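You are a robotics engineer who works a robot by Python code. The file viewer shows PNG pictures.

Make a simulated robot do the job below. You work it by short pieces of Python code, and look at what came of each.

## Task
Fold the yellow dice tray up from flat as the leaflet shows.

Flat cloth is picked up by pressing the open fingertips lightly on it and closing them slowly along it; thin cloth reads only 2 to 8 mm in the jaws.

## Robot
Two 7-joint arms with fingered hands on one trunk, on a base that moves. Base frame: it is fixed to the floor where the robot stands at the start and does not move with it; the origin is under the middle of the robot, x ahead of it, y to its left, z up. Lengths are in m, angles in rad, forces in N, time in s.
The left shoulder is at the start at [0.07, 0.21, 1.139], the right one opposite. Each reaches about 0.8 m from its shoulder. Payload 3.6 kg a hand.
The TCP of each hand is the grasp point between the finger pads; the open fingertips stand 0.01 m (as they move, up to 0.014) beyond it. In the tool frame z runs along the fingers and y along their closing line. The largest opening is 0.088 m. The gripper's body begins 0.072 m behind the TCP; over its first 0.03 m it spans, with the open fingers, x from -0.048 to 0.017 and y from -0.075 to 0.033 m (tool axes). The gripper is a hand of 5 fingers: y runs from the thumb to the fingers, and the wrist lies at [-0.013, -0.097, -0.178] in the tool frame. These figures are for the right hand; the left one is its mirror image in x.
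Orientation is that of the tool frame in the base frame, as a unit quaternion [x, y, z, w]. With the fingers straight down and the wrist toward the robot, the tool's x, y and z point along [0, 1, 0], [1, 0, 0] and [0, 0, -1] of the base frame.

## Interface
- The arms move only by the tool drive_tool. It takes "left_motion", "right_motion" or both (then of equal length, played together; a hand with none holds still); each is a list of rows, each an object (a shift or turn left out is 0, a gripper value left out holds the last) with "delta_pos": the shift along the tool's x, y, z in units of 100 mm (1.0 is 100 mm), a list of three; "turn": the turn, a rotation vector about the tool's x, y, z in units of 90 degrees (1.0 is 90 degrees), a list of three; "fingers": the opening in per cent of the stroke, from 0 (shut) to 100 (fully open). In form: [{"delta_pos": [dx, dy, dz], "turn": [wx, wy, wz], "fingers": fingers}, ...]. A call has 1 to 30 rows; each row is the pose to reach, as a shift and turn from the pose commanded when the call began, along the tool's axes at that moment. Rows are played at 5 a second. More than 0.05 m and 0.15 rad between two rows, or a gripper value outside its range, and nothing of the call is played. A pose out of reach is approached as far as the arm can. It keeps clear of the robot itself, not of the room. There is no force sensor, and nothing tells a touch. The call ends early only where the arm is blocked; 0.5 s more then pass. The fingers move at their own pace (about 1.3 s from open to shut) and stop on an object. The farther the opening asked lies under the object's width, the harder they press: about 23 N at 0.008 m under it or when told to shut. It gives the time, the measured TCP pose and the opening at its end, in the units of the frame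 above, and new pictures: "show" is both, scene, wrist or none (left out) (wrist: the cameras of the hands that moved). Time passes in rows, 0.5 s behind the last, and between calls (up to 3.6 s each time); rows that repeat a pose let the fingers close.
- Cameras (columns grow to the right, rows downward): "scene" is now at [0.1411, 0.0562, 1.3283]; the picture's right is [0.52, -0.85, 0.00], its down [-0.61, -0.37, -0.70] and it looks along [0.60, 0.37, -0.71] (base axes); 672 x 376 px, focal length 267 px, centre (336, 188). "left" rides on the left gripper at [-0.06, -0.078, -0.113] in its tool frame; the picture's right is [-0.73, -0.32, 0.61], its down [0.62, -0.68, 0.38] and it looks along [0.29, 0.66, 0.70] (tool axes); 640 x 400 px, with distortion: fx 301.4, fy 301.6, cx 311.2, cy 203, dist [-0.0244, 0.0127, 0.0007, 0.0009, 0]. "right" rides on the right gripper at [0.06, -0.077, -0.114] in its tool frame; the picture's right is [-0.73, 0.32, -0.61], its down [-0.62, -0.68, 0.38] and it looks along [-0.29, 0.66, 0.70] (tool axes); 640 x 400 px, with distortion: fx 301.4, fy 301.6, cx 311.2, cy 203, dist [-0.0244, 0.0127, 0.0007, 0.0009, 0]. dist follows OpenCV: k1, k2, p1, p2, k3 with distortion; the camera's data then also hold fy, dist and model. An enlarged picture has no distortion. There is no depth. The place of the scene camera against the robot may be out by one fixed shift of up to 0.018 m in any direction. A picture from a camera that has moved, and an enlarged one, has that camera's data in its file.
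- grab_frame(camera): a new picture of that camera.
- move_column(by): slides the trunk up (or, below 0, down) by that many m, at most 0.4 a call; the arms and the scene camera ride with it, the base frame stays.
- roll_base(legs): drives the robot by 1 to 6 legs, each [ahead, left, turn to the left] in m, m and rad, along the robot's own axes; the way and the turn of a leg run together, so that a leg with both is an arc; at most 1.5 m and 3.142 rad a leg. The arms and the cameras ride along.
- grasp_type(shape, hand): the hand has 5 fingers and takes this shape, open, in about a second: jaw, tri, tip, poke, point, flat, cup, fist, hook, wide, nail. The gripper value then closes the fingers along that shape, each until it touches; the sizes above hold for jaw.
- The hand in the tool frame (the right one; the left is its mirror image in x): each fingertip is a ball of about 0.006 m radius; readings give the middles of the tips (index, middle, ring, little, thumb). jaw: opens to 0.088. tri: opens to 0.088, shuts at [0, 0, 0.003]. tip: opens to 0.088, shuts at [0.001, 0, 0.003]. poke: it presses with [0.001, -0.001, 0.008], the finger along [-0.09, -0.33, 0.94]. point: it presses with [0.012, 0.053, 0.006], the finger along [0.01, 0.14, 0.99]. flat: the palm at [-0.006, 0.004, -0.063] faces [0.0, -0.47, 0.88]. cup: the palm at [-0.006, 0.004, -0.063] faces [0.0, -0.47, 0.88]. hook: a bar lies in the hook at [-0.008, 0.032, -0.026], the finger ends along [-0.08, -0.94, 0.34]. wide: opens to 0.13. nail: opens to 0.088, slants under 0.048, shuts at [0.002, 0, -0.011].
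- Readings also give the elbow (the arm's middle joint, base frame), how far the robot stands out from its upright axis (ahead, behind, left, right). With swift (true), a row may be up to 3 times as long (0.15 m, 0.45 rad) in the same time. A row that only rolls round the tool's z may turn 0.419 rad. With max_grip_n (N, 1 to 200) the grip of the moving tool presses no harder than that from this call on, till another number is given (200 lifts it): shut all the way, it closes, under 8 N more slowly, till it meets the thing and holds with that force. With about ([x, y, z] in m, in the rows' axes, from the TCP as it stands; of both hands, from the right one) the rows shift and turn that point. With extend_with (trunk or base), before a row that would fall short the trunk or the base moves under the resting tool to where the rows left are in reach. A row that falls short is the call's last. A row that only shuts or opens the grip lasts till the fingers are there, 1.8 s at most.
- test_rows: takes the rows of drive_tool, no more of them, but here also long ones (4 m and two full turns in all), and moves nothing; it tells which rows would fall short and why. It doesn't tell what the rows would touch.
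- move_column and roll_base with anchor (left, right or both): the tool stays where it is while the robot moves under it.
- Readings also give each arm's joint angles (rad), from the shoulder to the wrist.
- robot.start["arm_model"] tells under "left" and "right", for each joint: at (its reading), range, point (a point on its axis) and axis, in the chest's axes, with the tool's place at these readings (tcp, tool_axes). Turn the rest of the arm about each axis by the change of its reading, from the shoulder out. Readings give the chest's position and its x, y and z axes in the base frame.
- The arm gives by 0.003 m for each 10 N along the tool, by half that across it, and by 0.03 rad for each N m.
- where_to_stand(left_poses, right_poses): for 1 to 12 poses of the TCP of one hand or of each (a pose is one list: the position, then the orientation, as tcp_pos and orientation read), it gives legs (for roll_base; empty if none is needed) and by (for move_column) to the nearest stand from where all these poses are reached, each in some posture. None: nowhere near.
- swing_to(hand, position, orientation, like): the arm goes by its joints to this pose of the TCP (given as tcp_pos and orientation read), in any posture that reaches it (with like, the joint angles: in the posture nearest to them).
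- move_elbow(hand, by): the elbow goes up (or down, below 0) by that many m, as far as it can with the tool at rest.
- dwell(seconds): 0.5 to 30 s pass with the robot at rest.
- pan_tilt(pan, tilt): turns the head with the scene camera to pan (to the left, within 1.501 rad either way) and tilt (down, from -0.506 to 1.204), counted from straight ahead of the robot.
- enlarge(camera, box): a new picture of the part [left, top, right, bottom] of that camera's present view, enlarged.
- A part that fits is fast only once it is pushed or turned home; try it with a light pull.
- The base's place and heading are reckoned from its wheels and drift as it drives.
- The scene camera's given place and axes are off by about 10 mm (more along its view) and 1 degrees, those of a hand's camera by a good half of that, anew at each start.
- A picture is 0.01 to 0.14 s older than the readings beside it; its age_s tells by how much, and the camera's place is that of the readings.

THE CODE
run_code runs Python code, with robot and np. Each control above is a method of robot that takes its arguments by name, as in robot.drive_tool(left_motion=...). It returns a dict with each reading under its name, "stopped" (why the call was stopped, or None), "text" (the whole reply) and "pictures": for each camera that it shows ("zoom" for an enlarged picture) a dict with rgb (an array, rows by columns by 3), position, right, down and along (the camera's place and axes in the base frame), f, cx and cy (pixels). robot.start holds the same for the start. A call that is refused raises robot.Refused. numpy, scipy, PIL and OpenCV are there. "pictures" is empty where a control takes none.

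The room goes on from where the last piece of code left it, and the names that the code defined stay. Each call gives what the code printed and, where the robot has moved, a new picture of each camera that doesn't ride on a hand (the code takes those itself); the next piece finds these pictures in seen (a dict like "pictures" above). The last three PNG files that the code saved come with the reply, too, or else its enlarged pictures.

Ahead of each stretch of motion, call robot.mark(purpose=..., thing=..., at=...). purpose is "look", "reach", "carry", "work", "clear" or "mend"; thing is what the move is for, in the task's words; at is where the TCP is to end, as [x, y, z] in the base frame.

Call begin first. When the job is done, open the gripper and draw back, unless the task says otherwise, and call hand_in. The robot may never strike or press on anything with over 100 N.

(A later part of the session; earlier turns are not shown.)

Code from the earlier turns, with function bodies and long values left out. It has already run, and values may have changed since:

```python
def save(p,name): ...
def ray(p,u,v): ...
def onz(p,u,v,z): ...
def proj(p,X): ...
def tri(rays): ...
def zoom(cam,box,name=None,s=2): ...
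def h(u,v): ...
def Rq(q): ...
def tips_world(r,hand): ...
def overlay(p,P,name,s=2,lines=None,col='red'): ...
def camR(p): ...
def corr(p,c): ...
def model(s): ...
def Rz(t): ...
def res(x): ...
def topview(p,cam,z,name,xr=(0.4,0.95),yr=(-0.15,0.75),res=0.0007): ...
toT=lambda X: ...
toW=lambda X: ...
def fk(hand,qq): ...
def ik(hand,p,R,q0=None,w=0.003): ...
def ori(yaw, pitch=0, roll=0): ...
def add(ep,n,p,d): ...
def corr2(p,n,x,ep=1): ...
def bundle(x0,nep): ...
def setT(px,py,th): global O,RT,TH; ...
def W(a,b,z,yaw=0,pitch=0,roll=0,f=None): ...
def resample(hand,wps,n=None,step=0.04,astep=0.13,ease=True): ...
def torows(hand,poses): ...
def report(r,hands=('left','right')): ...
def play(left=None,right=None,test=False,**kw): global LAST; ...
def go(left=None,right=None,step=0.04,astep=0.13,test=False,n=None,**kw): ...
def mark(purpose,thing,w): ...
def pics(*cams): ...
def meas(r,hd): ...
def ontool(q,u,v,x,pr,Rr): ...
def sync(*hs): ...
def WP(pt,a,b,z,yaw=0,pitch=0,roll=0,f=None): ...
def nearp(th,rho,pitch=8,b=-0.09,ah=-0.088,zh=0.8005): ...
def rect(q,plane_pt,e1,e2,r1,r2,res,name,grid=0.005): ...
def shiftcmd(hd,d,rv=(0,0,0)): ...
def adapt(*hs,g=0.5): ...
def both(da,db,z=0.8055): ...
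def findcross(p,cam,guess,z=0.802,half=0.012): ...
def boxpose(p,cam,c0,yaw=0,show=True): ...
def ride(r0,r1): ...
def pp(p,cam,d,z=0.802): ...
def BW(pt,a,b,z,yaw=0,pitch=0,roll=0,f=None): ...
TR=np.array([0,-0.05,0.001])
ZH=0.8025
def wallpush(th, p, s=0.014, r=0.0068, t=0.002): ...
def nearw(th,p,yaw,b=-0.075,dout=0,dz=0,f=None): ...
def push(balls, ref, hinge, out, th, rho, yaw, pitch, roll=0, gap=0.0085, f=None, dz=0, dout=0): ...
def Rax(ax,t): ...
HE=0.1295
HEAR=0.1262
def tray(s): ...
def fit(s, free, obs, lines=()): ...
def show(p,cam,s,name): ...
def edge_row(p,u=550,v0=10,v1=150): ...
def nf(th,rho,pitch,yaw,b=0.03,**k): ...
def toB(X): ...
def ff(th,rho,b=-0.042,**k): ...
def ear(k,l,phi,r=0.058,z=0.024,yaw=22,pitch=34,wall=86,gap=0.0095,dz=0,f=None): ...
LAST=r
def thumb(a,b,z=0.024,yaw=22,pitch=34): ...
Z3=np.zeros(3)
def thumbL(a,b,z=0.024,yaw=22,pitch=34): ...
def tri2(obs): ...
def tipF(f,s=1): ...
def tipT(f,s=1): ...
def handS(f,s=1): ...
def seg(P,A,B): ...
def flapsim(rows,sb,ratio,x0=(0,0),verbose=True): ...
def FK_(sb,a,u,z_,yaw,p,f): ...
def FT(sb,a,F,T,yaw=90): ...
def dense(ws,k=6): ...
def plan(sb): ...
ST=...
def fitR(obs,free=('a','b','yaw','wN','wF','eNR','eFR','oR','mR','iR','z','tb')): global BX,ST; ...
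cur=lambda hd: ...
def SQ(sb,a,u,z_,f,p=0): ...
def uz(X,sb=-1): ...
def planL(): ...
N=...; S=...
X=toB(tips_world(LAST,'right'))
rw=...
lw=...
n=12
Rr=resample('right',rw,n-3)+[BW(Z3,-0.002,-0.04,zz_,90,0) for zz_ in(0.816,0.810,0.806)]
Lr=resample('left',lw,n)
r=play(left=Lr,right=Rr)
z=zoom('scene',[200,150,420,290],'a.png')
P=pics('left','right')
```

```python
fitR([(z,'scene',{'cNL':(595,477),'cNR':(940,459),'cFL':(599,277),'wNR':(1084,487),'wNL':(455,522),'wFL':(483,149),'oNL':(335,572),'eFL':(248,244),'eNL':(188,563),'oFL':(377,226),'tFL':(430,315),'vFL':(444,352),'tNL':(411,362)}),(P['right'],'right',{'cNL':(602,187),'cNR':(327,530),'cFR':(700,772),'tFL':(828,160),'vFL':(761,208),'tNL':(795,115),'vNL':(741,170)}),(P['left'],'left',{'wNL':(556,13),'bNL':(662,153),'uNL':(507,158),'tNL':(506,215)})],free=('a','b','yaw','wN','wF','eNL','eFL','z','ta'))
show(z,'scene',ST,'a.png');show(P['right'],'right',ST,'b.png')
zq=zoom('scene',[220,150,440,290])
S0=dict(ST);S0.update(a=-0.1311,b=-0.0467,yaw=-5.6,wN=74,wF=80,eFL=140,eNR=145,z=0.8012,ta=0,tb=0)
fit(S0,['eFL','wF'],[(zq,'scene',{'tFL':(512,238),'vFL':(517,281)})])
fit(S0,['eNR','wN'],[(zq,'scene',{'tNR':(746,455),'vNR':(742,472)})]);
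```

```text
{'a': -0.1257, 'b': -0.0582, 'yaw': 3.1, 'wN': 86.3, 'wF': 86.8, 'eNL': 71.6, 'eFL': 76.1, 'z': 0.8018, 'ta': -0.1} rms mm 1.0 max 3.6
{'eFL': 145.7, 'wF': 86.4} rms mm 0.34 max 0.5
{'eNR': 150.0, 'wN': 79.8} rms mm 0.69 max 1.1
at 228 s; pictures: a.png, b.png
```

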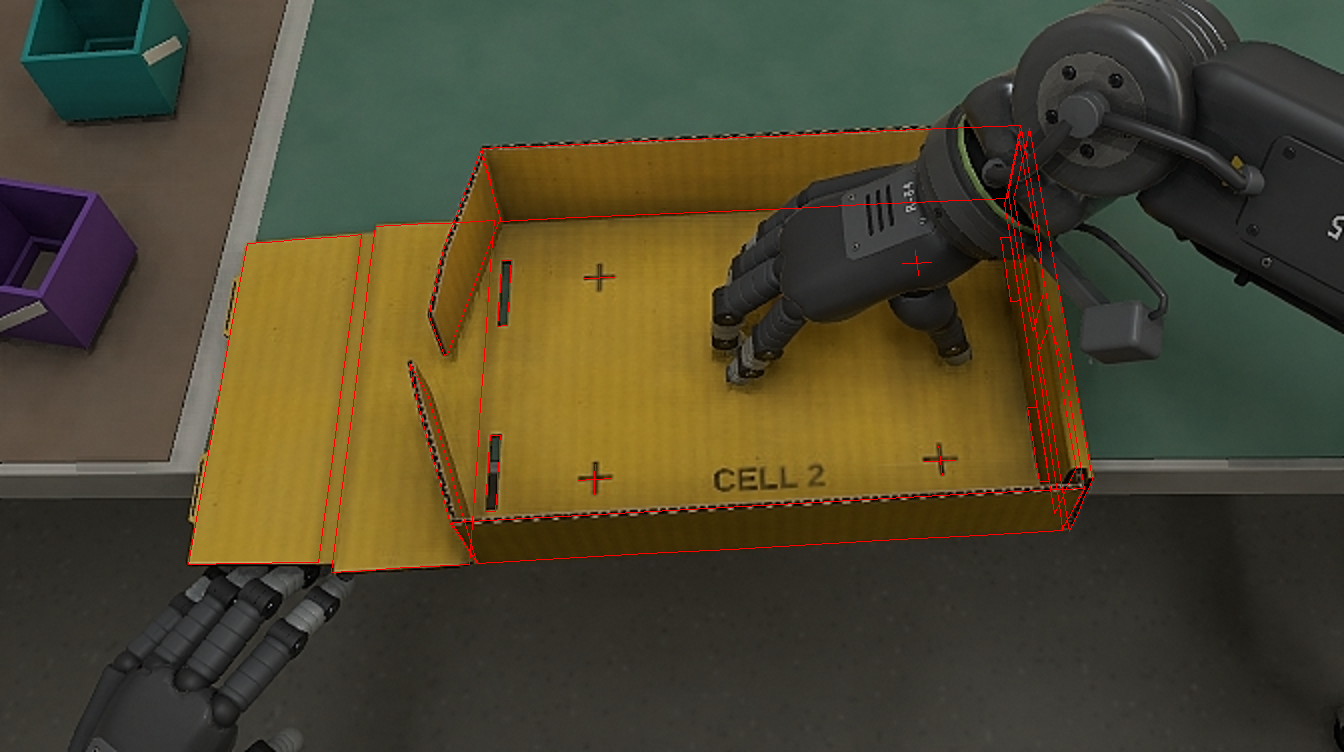

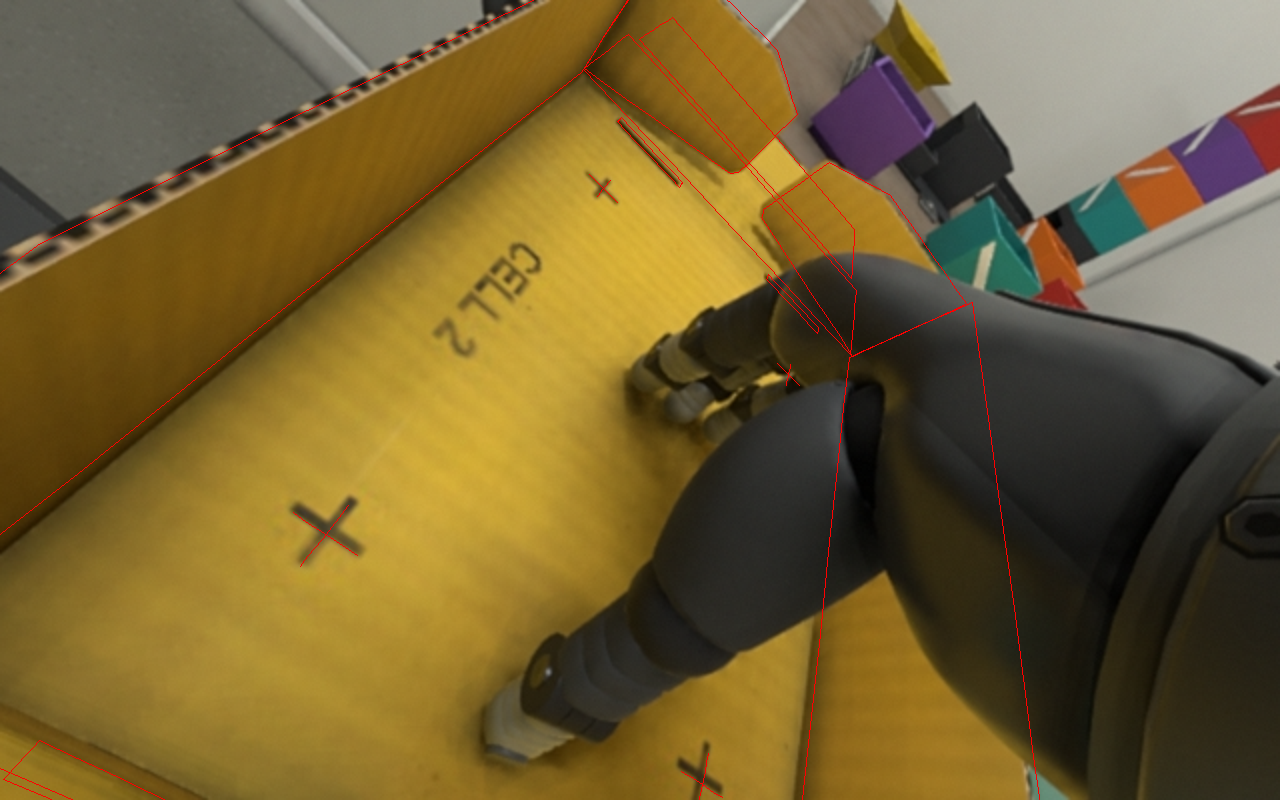

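```python
lw=[FK_(1,-0.10,0.074,-0.04,35,52,100),FK_(1,-0.116,0.074,0.0,32,47,100),FK_(1,-0.11,0.07,0.06,25,35,100),BW(Z3,-0.06,0.183,0.885,-13,14),BW(Z3,-0.008,0.178,0.862,-6,2),BW(Z3,-0.003,0.165,0.832,-5,0)]
L1=resample('left',lw)
L2=[BW(Z3,-0.003,b_,0.83,-5,0) for b_ in(0.15,0.132,0.114,0.098,0.084,0.073,0.066)]
def handgap(Ls,Rs):
    dm=[]
    for a_,b_ in zip(Ls,Rs):
        A,_=handS(100 if a_[2] is None else a_[2],-1);B,_=handS(100 if b_[2] is None else b_[2],1);XA=a_[0]+A[:,:3]@a_[1].T;XB_=b_[0]+B[:,:3]@b_[1].T
        d=np.linalg.norm(XA[:,None]-XB_[None],axis=2)-A[:,3][:,None]-B[:,3][None];dm.append(round(d.min()*1000))
    return dm
print(len(L1),handgap(L1+L2,[cur('right')]*30))
print([(float(o_[2]),o_[4]) for o_ in flapsim([(p[0],p[1],100) for p in L1],1,1)])
S,N=handS(100,-1)
for p in L2[-3:]:
    X=toB(p[0]+S[:,:3]@p[1].T);o_=[]
    for sa in(-1,1):
        lat=0.087+(X[:,2]-ZH)*0.06-sa*X[:,0];al=HEAR-X[:,1];rr=np.hypot(lat,al);ok=(X[:,2]-S[:,3]*0.5<0.855)&(rr<0.081)
        ph=180-np.degrees(np.arctan2(lat,al)-np.arcsin(np.minimum(1,(S[:,3]+0.0015)/rr)));i=np.where(ok)[0][ph[ok].argmax()];o_.append((N[i],ph[i].round(1),rr[i].round(3)))
    print(o_)
t_=play(left=L1+L2,test=True)
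```

```text
Traceback (most recent call last):
  File "code117", line 10, in <module>
    print(len(L1),handgap(L1+L2,[cur('right')]*30))
          ~~~^^^^
TypeError: object of type 'int' has no len()
at 228 s; pictures: none, as the robot has not moved
```

```python
L1=resample('left',lw,resample('left',lw))
print(len(L1),handgap(L1+L2,[cur('right')]*30))
print([(float(o_[2]),o_[4]) for o_ in flapsim([(p[0],p[1],100) for p in L1],1,1)])
S,N=handS(100,-1)
for p in L2[-3:]:
    X=toB(p[0]+S[:,:3]@p[1].T);o_=[]
    for sa in(-1,1):
        lat=0.087+(X[:,2]-ZH)*0.06-sa*X[:,0];al=HEAR-X[:,1];rr=np.hypot(lat,al);ok=(X[:,2]-S[:,3]*0.5<0.855)&(rr<0.081)
        ph=180-np.degrees(np.arctan2(lat,al)-np.arcsin(np.minimum(1,(S[:,3]+0.0015)/rr)));i=np.where(ok)[0][ph[ok].argmax()];o_.append((N[i],ph[i].round(1),rr[i].round(3)))
    print(o_)
t_=play(left=L1+L2,test=True)
```

```text
11 [198, 204, 205, 203, 189, 171, 158, 149, 145, 139, 131, 116, 98, 81, 66, 53, 43, 37]
[(22.4, 40), (19.4, 60), (26.3, 68), (47.5, 80), (58.9, 80), (67.9, 75), (60.8, 81), (61.5, 83), (53.5, 66), (37.6, 42), (19.0, 23)]
[('t2', np.float64(145.6), np.float64(0.055)), ('itip', np.float64(145.9), np.float64(0.067))]
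[('t2', np.float64(151.3), np.float64(0.063)), ('itip', np.float64(150.6), np.float64(0.076))]
[('t2', np.float64(154.1), np.float64(0.069)), ('m2', np.float64(153.3), np.float64(0.067))]
every row is in reach
left fingertips at the last pose, as now bent (base frame): [[0.57, 0.266, 0.828], [0.568, 0.28, 0.826], [0.566, 0.294, 0.83], [0.561, 0.306, 0.846], [0.472, 0.252, 0.829]]
at 230 s; pictures: scene
```

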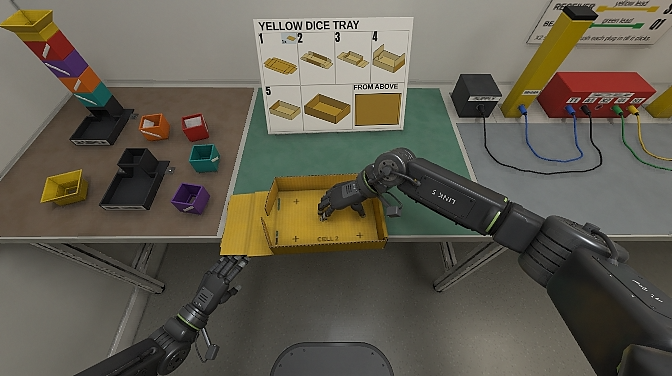

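```python
L1=resample('left',lw,12)
mark('mend','left ears of the yellow dice tray',L2[-1])
r=play(left=L1+L2)
z=zoom('scene',[240,160,400,270],'a.png')
P=pics('left','right')
print(toB(tips_world(r,'left')).round(4))
```

```text
t 235.6 stopped: None
left T [-0.1344  0.0082  0.8314] err mm [-2.1  0.6  1.4] rot [ 0.002 -0.003 -0.   ] w 0.0769 q [0.103, 0.222, -0.579, 1.99, -0.113, -1.412, 0.592] elbow [-0.45  0.19  0.93]
right T [-0.1272 -0.0968  0.8125] err mm [-2.1  0.9  6.5] rot [ 0.022 -0.006 -0.002] w 0.083 q [0.775, 0.508, -1.182, 1.504, -1.735, 1.005, 2.229] elbow [-0.31 -0.41  1.04]
NOTE ["left joints allow a turn about the tool's z of: [4.014, 0.0]"]
[[ 0.0421  0.0561  0.8288]
 [ 0.046   0.0726  0.8274]
 [ 0.0466  0.0852  0.8313]
 [ 0.0462  0.0976  0.8479]
 [-0.0501  0.0697  0.8297]]
at 237 s; pictures: scene, a.png, left.png, right.png
```

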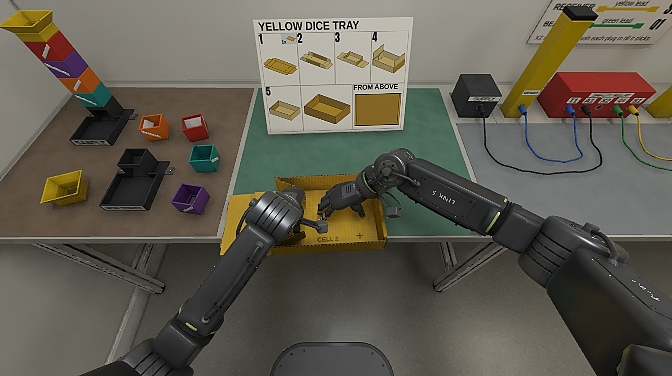

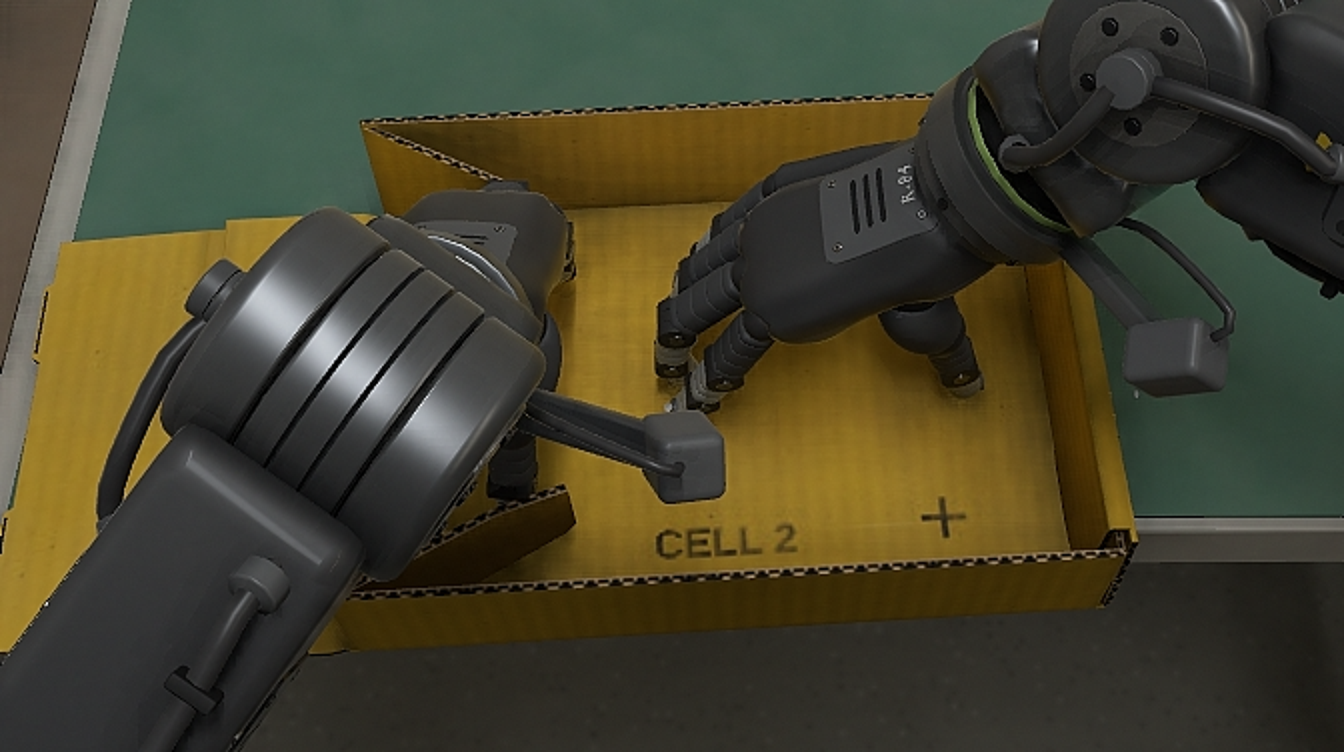

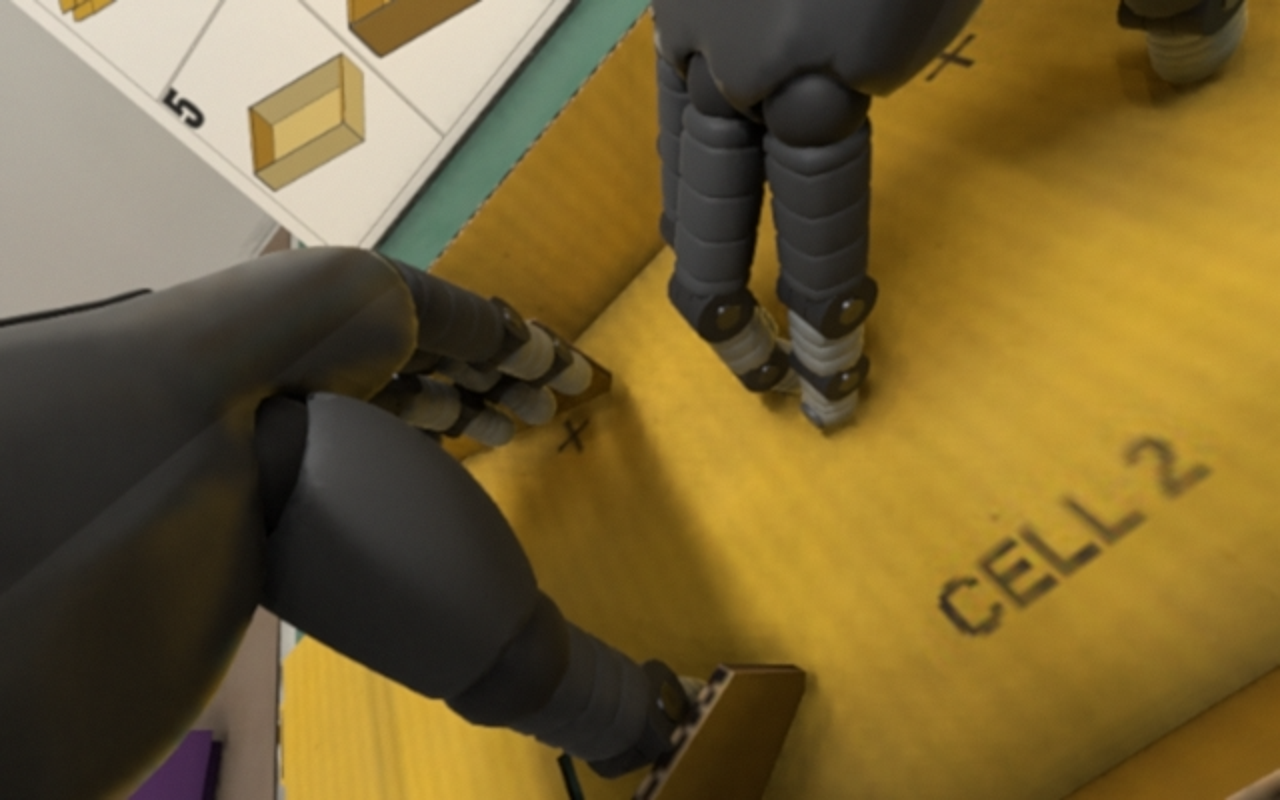

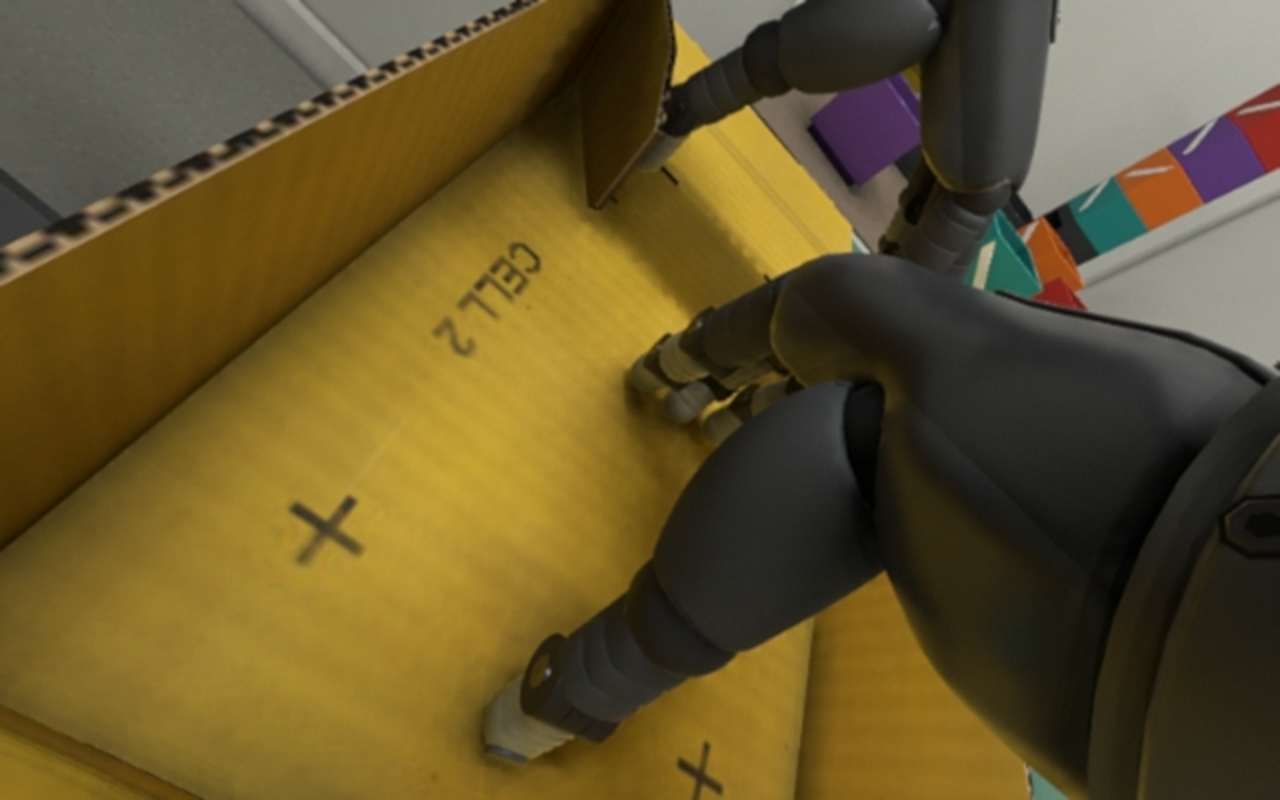

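```python
S1=dict(ST);S1.update(eNL=152,eFL=152)
S1=fit(S1,['a','b','yaw','eNL','eFL','wN','wF'],[(z,'scene',{'cNR':(943,517),'wFL':(362,122),'wNR':(1128,551),'tNL':(563,486),'vNL':(576,519)}),(P['left'],'left',{'cFL':(572,435),'cFR':(950,58),'tNL':(722,667),'vNL':(800,668),'vFL':(610,376)}),(P['right'],'right',{'cNR':(327,530),'cFR':(700,772),'vNL':(600,204),'tNL':(665,128)})])
```

```text
{'a': -0.1251, 'b': -0.0577, 'yaw': 3.6, 'eNL': 151.6, 'eFL': 153.8, 'wN': 86.2, 'wF': 85.7} rms mm 1.51 max 3.5
at 237 s; pictures: none, as the robot has not moved
```

```python
L3=[BW(Z3,-0.0045,0.063,0.83,-5,1),BW(Z3,-0.0055,0.061,0.83,-5,2),BW(Z3,-0.0055,0.061,0.83,-5,2)]+[BW(Z3,-0.004,b_,z_,-5,2) for b_,z_ in((0.072,0.83),(0.09,0.83),(0.11,0.831),(0.13,0.833),(0.15,0.842))]
L3+=[BW(Z3,-0.012,0.168,0.866,-7,5),BW(Z3,-0.035,0.178,0.883,-10,10),BW(Z3,-0.065,0.184,0.885,-14,16),BW(Z3,-0.095,0.192,0.875,-18,22)]
mark('mend','left ears of the yellow dice tray',L3[-1])
t_=play(left=L3,test=True)
if 'every row' in t_['text']:
    r=play(left=L3)
    z=zoom('scene',[220,160,380,270],'a.png')
    P=pics('left','right')
```

```text
every row is in reach
left fingertips at the last pose, as now bent (base frame): [[0.443, 0.349, 0.891], [0.446, 0.365, 0.89], [0.445, 0.378, 0.894], [0.437, 0.391, 0.908], [0.357, 0.357, 0.857]]
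t 239.7 stopped: None
left T [-0.2289  0.1302  0.8763] err mm [2.1 1.8 1.3] rot [ 0.003 -0.001  0.002] w 0.0834 q [-0.616, 0.681, -0.141, 2.429, -0.012, -0.672, 0.532] elbow [-0.63  0.33  1.02]
right T [-0.1262 -0.0956  0.8119] err mm [-1.1  2.1  5.9] rot [ 0.02  -0.004 -0.002] w 0.0824 q [0.775, 0.504, -1.182, 1.499, -1.733, 1.005, 2.225] elbow [-0.31 -0.4   1.03]
NOTE ["left joints allow a turn about the tool's z of: [0.873, -0.873]"]
at 240 s; pictures: scene, a.png, left.png, right.png
```

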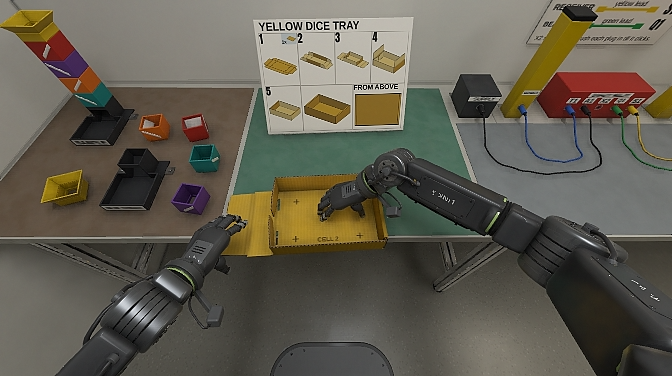

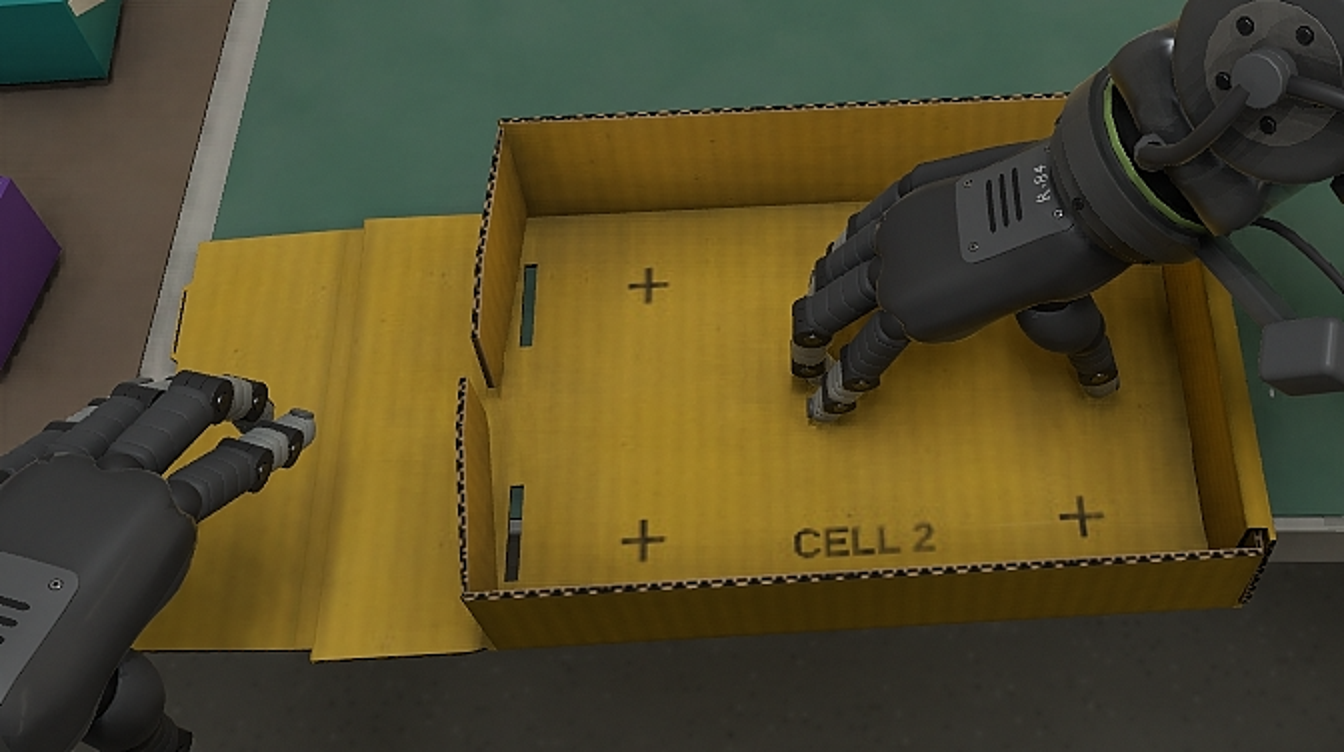

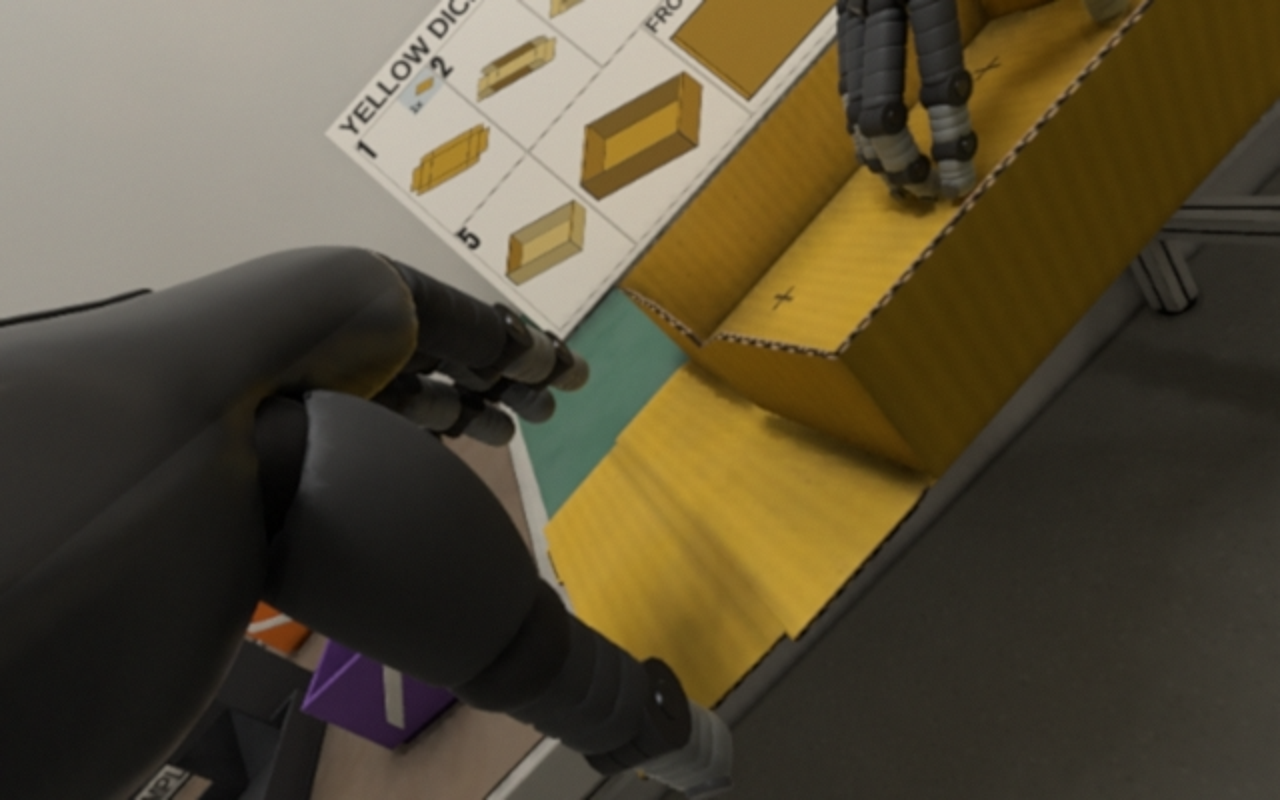

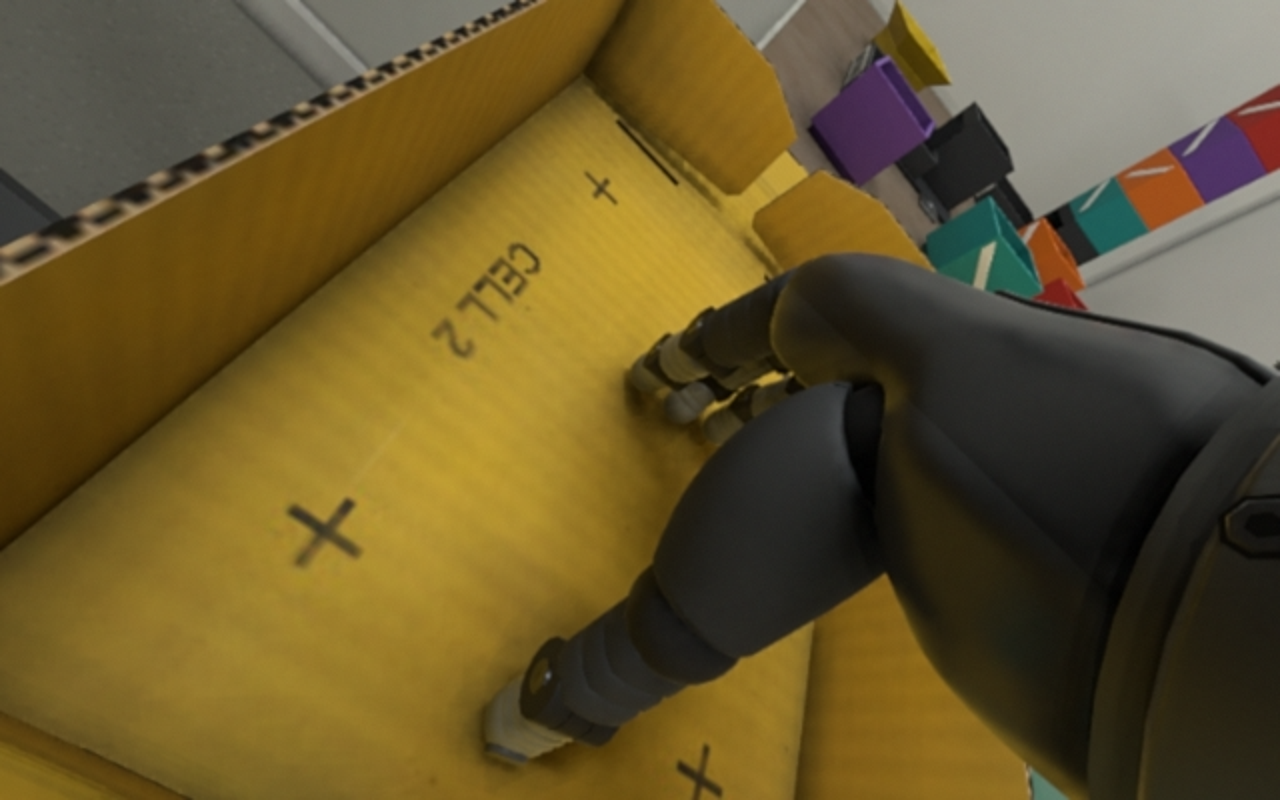

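```python
ST.update(eNL=85,eFL=85)
fitR([(z,'scene',{'cNL':(643,540),'cNR':(1081,516),'cFL':(648,285),'wNR':(1265,551),'wNL':(464,598),'wFL':(501,122),'oNL':(312,660),'eFL':(202,242),'oFL':(365,220),'tFL':(474,338),'vFL':(491,385),'tNL':(462,379)}),(P['right'],'right',{'cNL':(601,187),'cNR':(324,532),'cFR':(699,774),'tFL':(821,171),'vFL':(753,222),'tNL':(795,137),'vNL':(738,192)}),(P['left'],'left',{'wNL':(838,354),'bNL':(932,480),'cFL':(783,298),'oNL':(794,638),'wFL':(623,288)})],free=('a','b','yaw','wN','wF','eNL','eFL','z','ta'))
pp(z,'scene',[('purple bottom right',(62,252)),('table edge mat',(1320,518))],0.8)
pp(z,'scene',[('purple top right far',(8,177))],0.85)
sb=1
KL=[FK_(sb,-0.069,0.074,-0.037,35,52,100),FK_(sb,-0.063,0.074,-0.012,37,52,100),FK_(sb,-0.058,0.073,0.008,44,53,98),FK_(sb,-0.05,0.067,0.027,53,53,90),FK_(sb,-0.044,0.058,0.045,62,52,80),FK_(sb,-0.036,0.046,0.062,70,50,72),FK_(sb,-0.028,0.032,0.079,77,48,68),FK_(sb,-0.02,0.016,0.095,83,47,68),FK_(sb,-0.013,0.002,0.105,87,46,68)]
KL2=[KL[-1],FK_(sb,-0.008,-0.014,0.108,90,46,66),FK_(sb,-0.006,-0.026,0.104,90,46,64),FT(sb,-0.005,(-0.037,0.094),(0.009,0.046)),FT(sb,-0.003,(-0.045,0.080),(0.009,0.043))]
def binclr(ps):
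    o_=[]
    for p,R,f in ps:
        S,N=handS(100 if f is None else f,-1);XT=toT(p+S[:,:3]@R.T);lo=np.array([-0.12,0.24,0.7]);hi=np.array([0.08,0.6,0.86])
        d=np.linalg.norm(np.maximum(0,np.maximum(lo-XT,XT-hi)),axis=1)-S[:,3];o_.append(round(d.min()*1000))
    return o_
print(binclr(KL+KL2))
for o_ in flapsim(dense(KL,8),1,4)[7::8]: print('  ',o_)
lw=[FK_(1,-0.115,0.074,0.04,30,42,100),FK_(1,-0.114,0.074,-0.01,34,50,100),FK_(1,-0.10,0.074,-0.04,35,52,100),KL[0]]
r=robot.test_rows(left_motion=torows('left',lw+KL[1:]+KL2[1:]));print(r['text'])
```

```text
{'a': -0.1258, 'b': -0.0581, 'yaw': 3.1, 'wN': 86.4, 'wF': 87.4, 'eNL': 84.3, 'eFL': 86.3, 'z': 0.8017, 'ta': 0.3} rms mm 1.13 max 3.9
scene purple bottom right [-0.0617  0.2474  0.8   ]
scene table edge mat [-0.1723 -0.2222  0.8   ]
scene purple top right far [-0.0607  0.2481  0.85  ]
[102, 97, 91, 82, 71, 60, 47, 38, 36, 36, 35, 35, 27, 56]
   (array([12.,  2.]), ['m1I'], np.float64(-0.0), 'rtip', 12)
   (array([23.,  4.]), ['m1I'], np.float64(-0.0), 'rtip', 11)
   (array([33.,  7.]), ['m1I'], np.float64(0.0), 'rtip', 25)
   (array([46.,  6.]), ['itipI', 'm2I'], np.float64(0.0), 'ttip', 32)
   (array([60.,  5.]), ['itipI'], np.float64(-0.0), 'ttip', 18)
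   (array([72.,  9.]), ['itipI'], np.float64(0.0), 'ttip', 24)
   (array([80., 14.]), ['itipI'], np.float64(0.0), 'ttip', 40)
   (array([85., 18.]), ['itipI', 'mtipI'], np.float64(0.0), 'ttip', 50)
every row is in reach
left fingertips at the last pose, as now bent (base frame): [[0.506, 0.262, 0.893], [0.521, 0.265, 0.892], [0.533, 0.271, 0.895], [0.542, 0.285, 0.907], [0.488, 0.343, 0.838]]
at 240 s; pictures: scene
```

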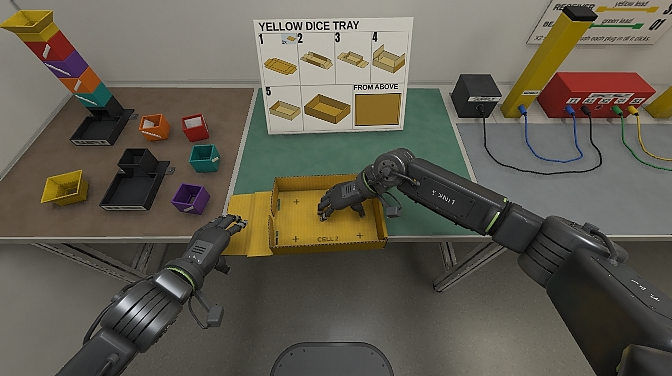

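```python
L1=resample('left',lw,8)
print([(float(o_[2]),o_[4]) for o_ in flapsim([(p[0],p[1],100) for p in L1],1,1)])
Lr=L1+dense(KL[:7],2)
mark('work','left end wall of the yellow dice tray',Lr[-1])
r=play(left=Lr)
z=zoom('scene',[220,160,380,270],'a.png')
P=pics('left','right')
```

```text
[(67.5, 80), (60.5, 73), (48.5, 72), (43.5, 77), (22.8, 66), (20.6, 58), (20.1, 36), (7.2, 18)]
t 244.3 stopped: None
left T [-0.1789  0.1259  0.8577] err mm [-0.5  1.4  1. ] rot [ 0.006 -0.006 -0.001] w 0.0593 q [0.079, 0.969, -0.606, 1.555, -0.468, 0.967, 1.107] elbow [-0.48  0.39  1.04]
right T [-0.1247 -0.0942  0.8109] err mm [0.5 3.5 4.9] rot [ 0.016 -0.005 -0.006] w 0.0811 q [0.775, 0.508, -1.183, 1.504, -1.738, 1.002, 2.234] elbow [-0.31 -0.4   1.04]
NOTE ["left joints allow a turn about the tool's z of: [4.014, -3.665]"]
at 245 s; pictures: scene, a.png, left.png, right.png
```

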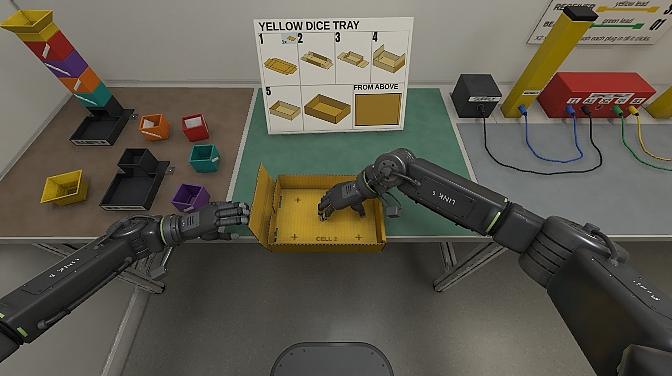

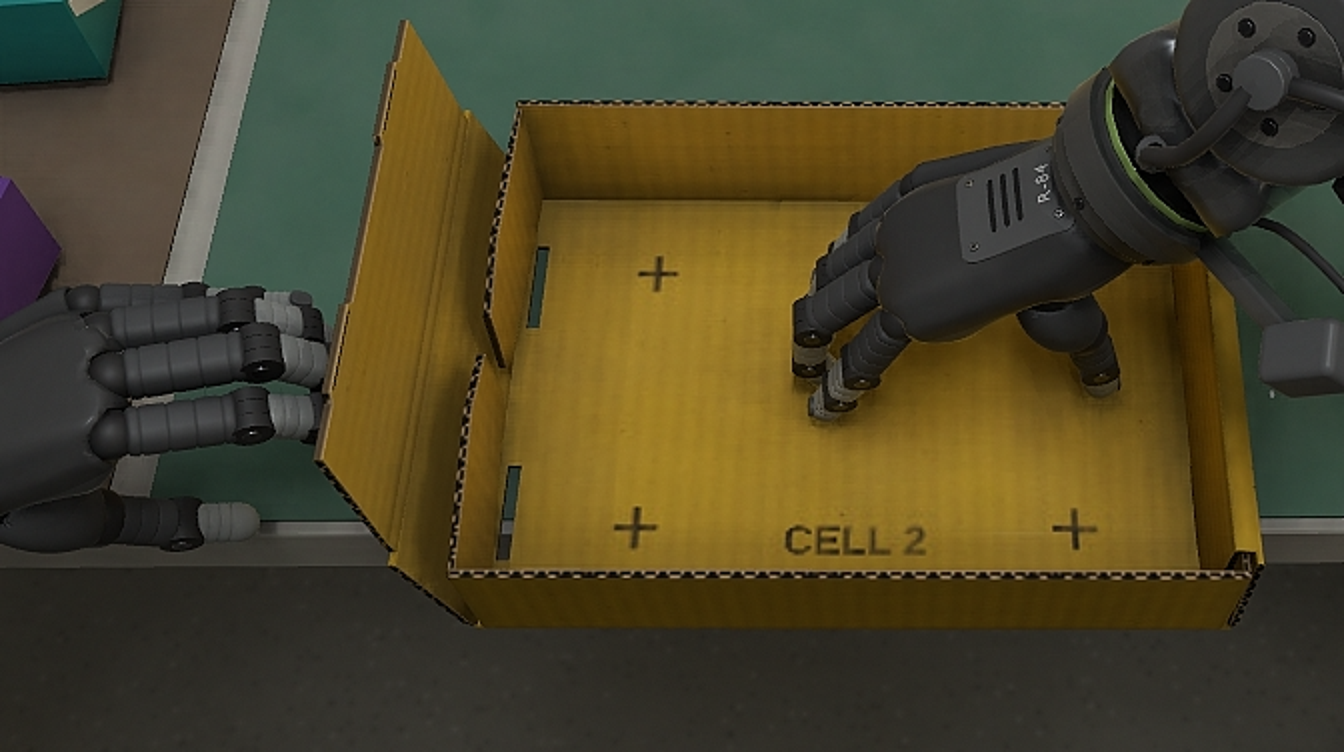

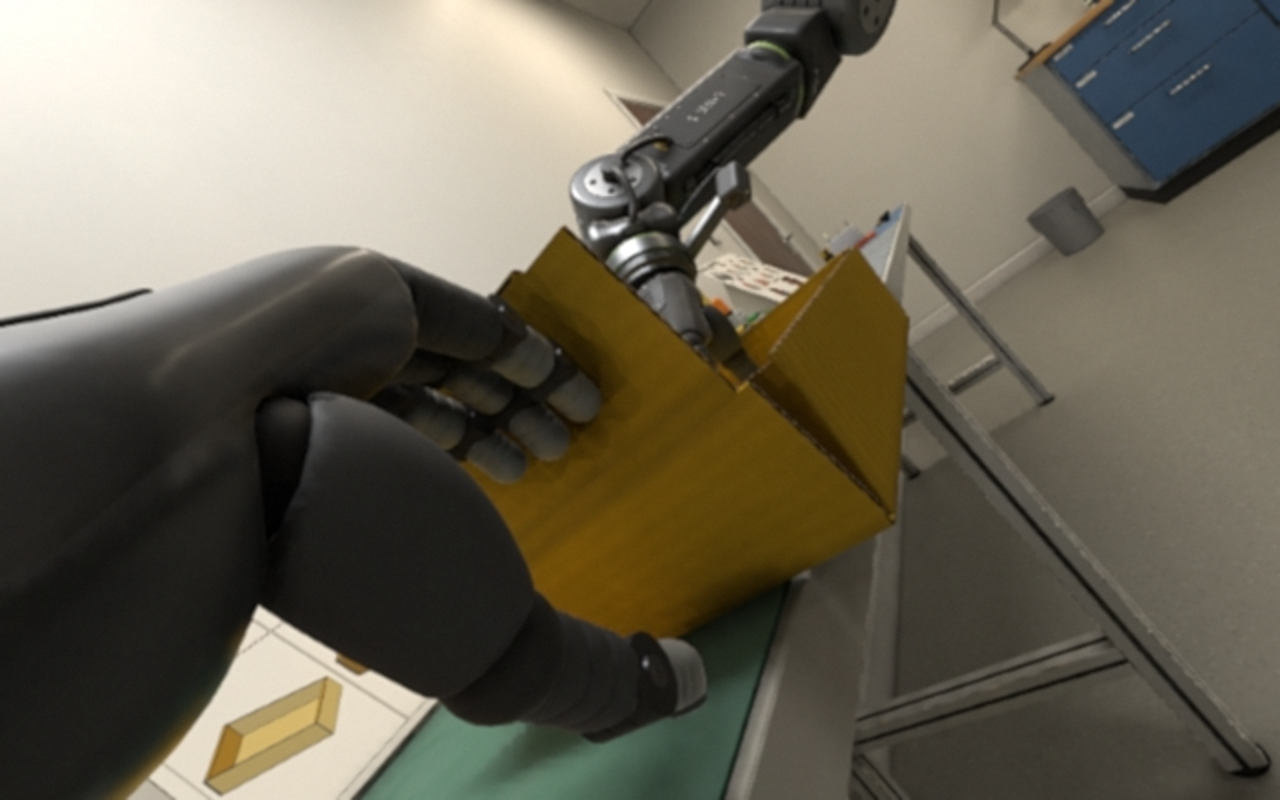

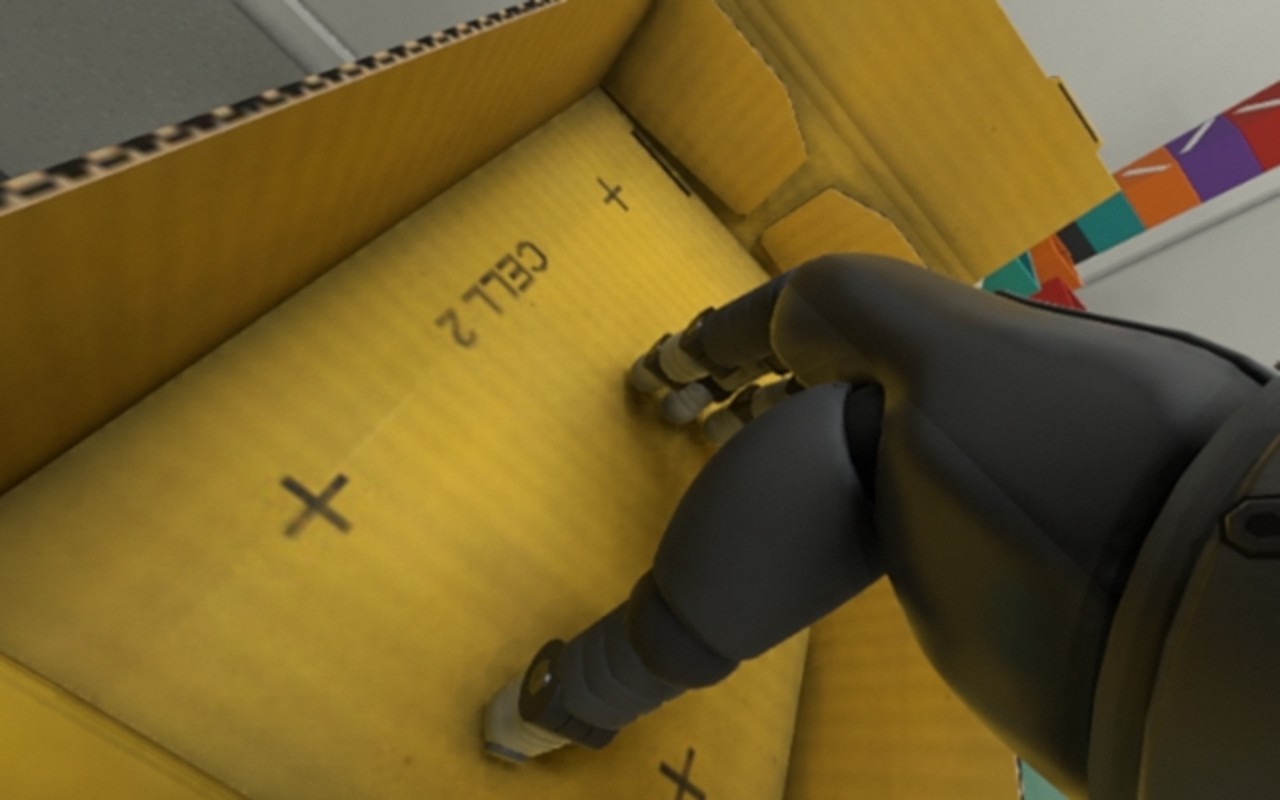

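```python
ST.update(oL=70,mL=3,iL=3,eNL=90,eFL=90,yaw=0)
fitR([(z,'scene',{'cNL':(635,527),'cNR':(1074,528),'cFL':(657,273),'wNR':(1251,575),'wNL':(451,574),'wFL':(519,103),'oNL':(392,566),'eFL':(405,21),'eNL':(319,460),'oFL':(469,112),'tFL':(486,313),'vFL':(502,365),'tNL':(479,355)}),(P['right'],'right',{'cNL':(612,194),'cNR':(316,505),'cFR':(683,779),'tFL':(832,188),'tNL':(806,158),'eFL':(1120,190)}),(P['left'],'left',{'bNL':(893,519),'oNL':(739,390),'eNL':(565,227)})],free=('a','b','yaw','wN','wF','eNL','eFL','z','oL','iL'))
X=toB(tips_world(LAST,'left'));print(np.c_[X[:,0],X[:,1]-HE,X[:,2]-ZH].round(4))
KL2=[cur('left'),FK_(sb,-0.026,0.015,0.095,83,47,68),FK_(sb,-0.017,0.001,0.105,87,46,68),FK_(sb,-0.011,-0.014,0.108,90,46,66),FK_(sb,-0.007,-0.026,0.104,90,46,64),FT(sb,-0.005,(-0.037,0.094),(0.010,0.047)),FT(sb,-0.003,(-0.045,0.080),(0.009,0.043))]
print(binclr(KL2),[round(k[2]) for k in KL2])
Lr=dense(KL2,2)
t_=play(left=Lr,test=True)
```

```text
{'a': -0.1245, 'b': -0.0579, 'yaw': -0.2, 'wN': 86.4, 'wF': 86.1, 'eNL': 88.4, 'eFL': 88.3, 'z': 0.8009, 'oL': 76.2, 'iL': 3.6} rms mm 0.8 max 2.4
[[-0.0523  0.0253  0.0813]
 [-0.0389  0.0305  0.0787]
 [-0.0264  0.0374  0.082 ]
 [-0.0166  0.0481  0.09  ]
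 [-0.0616  0.0766  0.0267]]
[47, 29, 30, 32, 32, 28, 54] [68, 68, 68, 66, 64, 61, 60]
every row is in reach
left fingertips at the last pose, as now bent (base frame): [[0.509, 0.275, 0.885], [0.522, 0.278, 0.885], [0.536, 0.283, 0.887], [0.547, 0.291, 0.897], [0.5, 0.336, 0.844]]
at 247 s; pictures: scene
```

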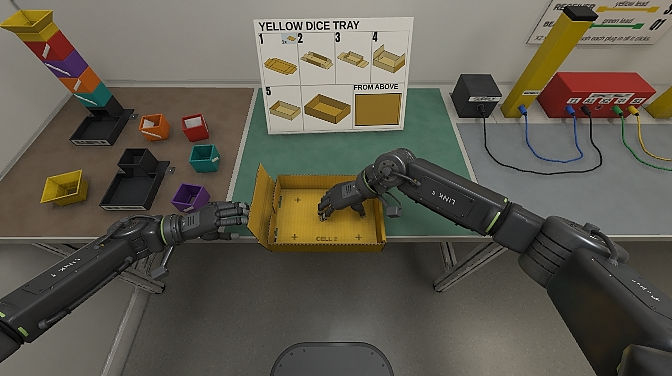

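```python
KL2=[cur('left'),FK_(sb,-0.032,0.015,0.095,83,47,68),FK_(sb,-0.025,0.001,0.105,87,46,68),FK_(sb,-0.019,-0.014,0.108,90,46,66),FK_(sb,-0.014,-0.026,0.104,90,46,64),FT(sb,-0.011,(-0.037,0.094),(0.010,0.047)),FT(sb,-0.009,(-0.045,0.080),(0.009,0.043))]
Lr=dense(KL2,2)
mark('work','left inner wall of the yellow dice tray',Lr[-1])
r=play(left=Lr)
z=zoom('scene',[220,160,380,270],'a.png')
P=pics('left','right')
```

```text
t 250.4 stopped: None
left T [-0.1422  0.0553  0.8687] err mm [-0.1 -0.   2.2] rot [-0.002 -0.001  0.002] w 0.0537 q [0.527, 0.841, -0.911, 1.511, -0.855, 1.009, 1.485] elbow [-0.39  0.35  1.04]
right T [-0.1263 -0.0956  0.8112] err mm [-1.2  2.   5.2] rot [ 0.02  -0.006 -0.002] w 0.0819 q [0.775, 0.508, -1.182, 1.503, -1.735, 1.004, 2.229] elbow [-0.31 -0.4   1.04]
NOTE ["left joints allow a turn about the tool's z of: [4.363, -0.873]"]
at 251 s; pictures: scene, a.png, left.png, right.png
```

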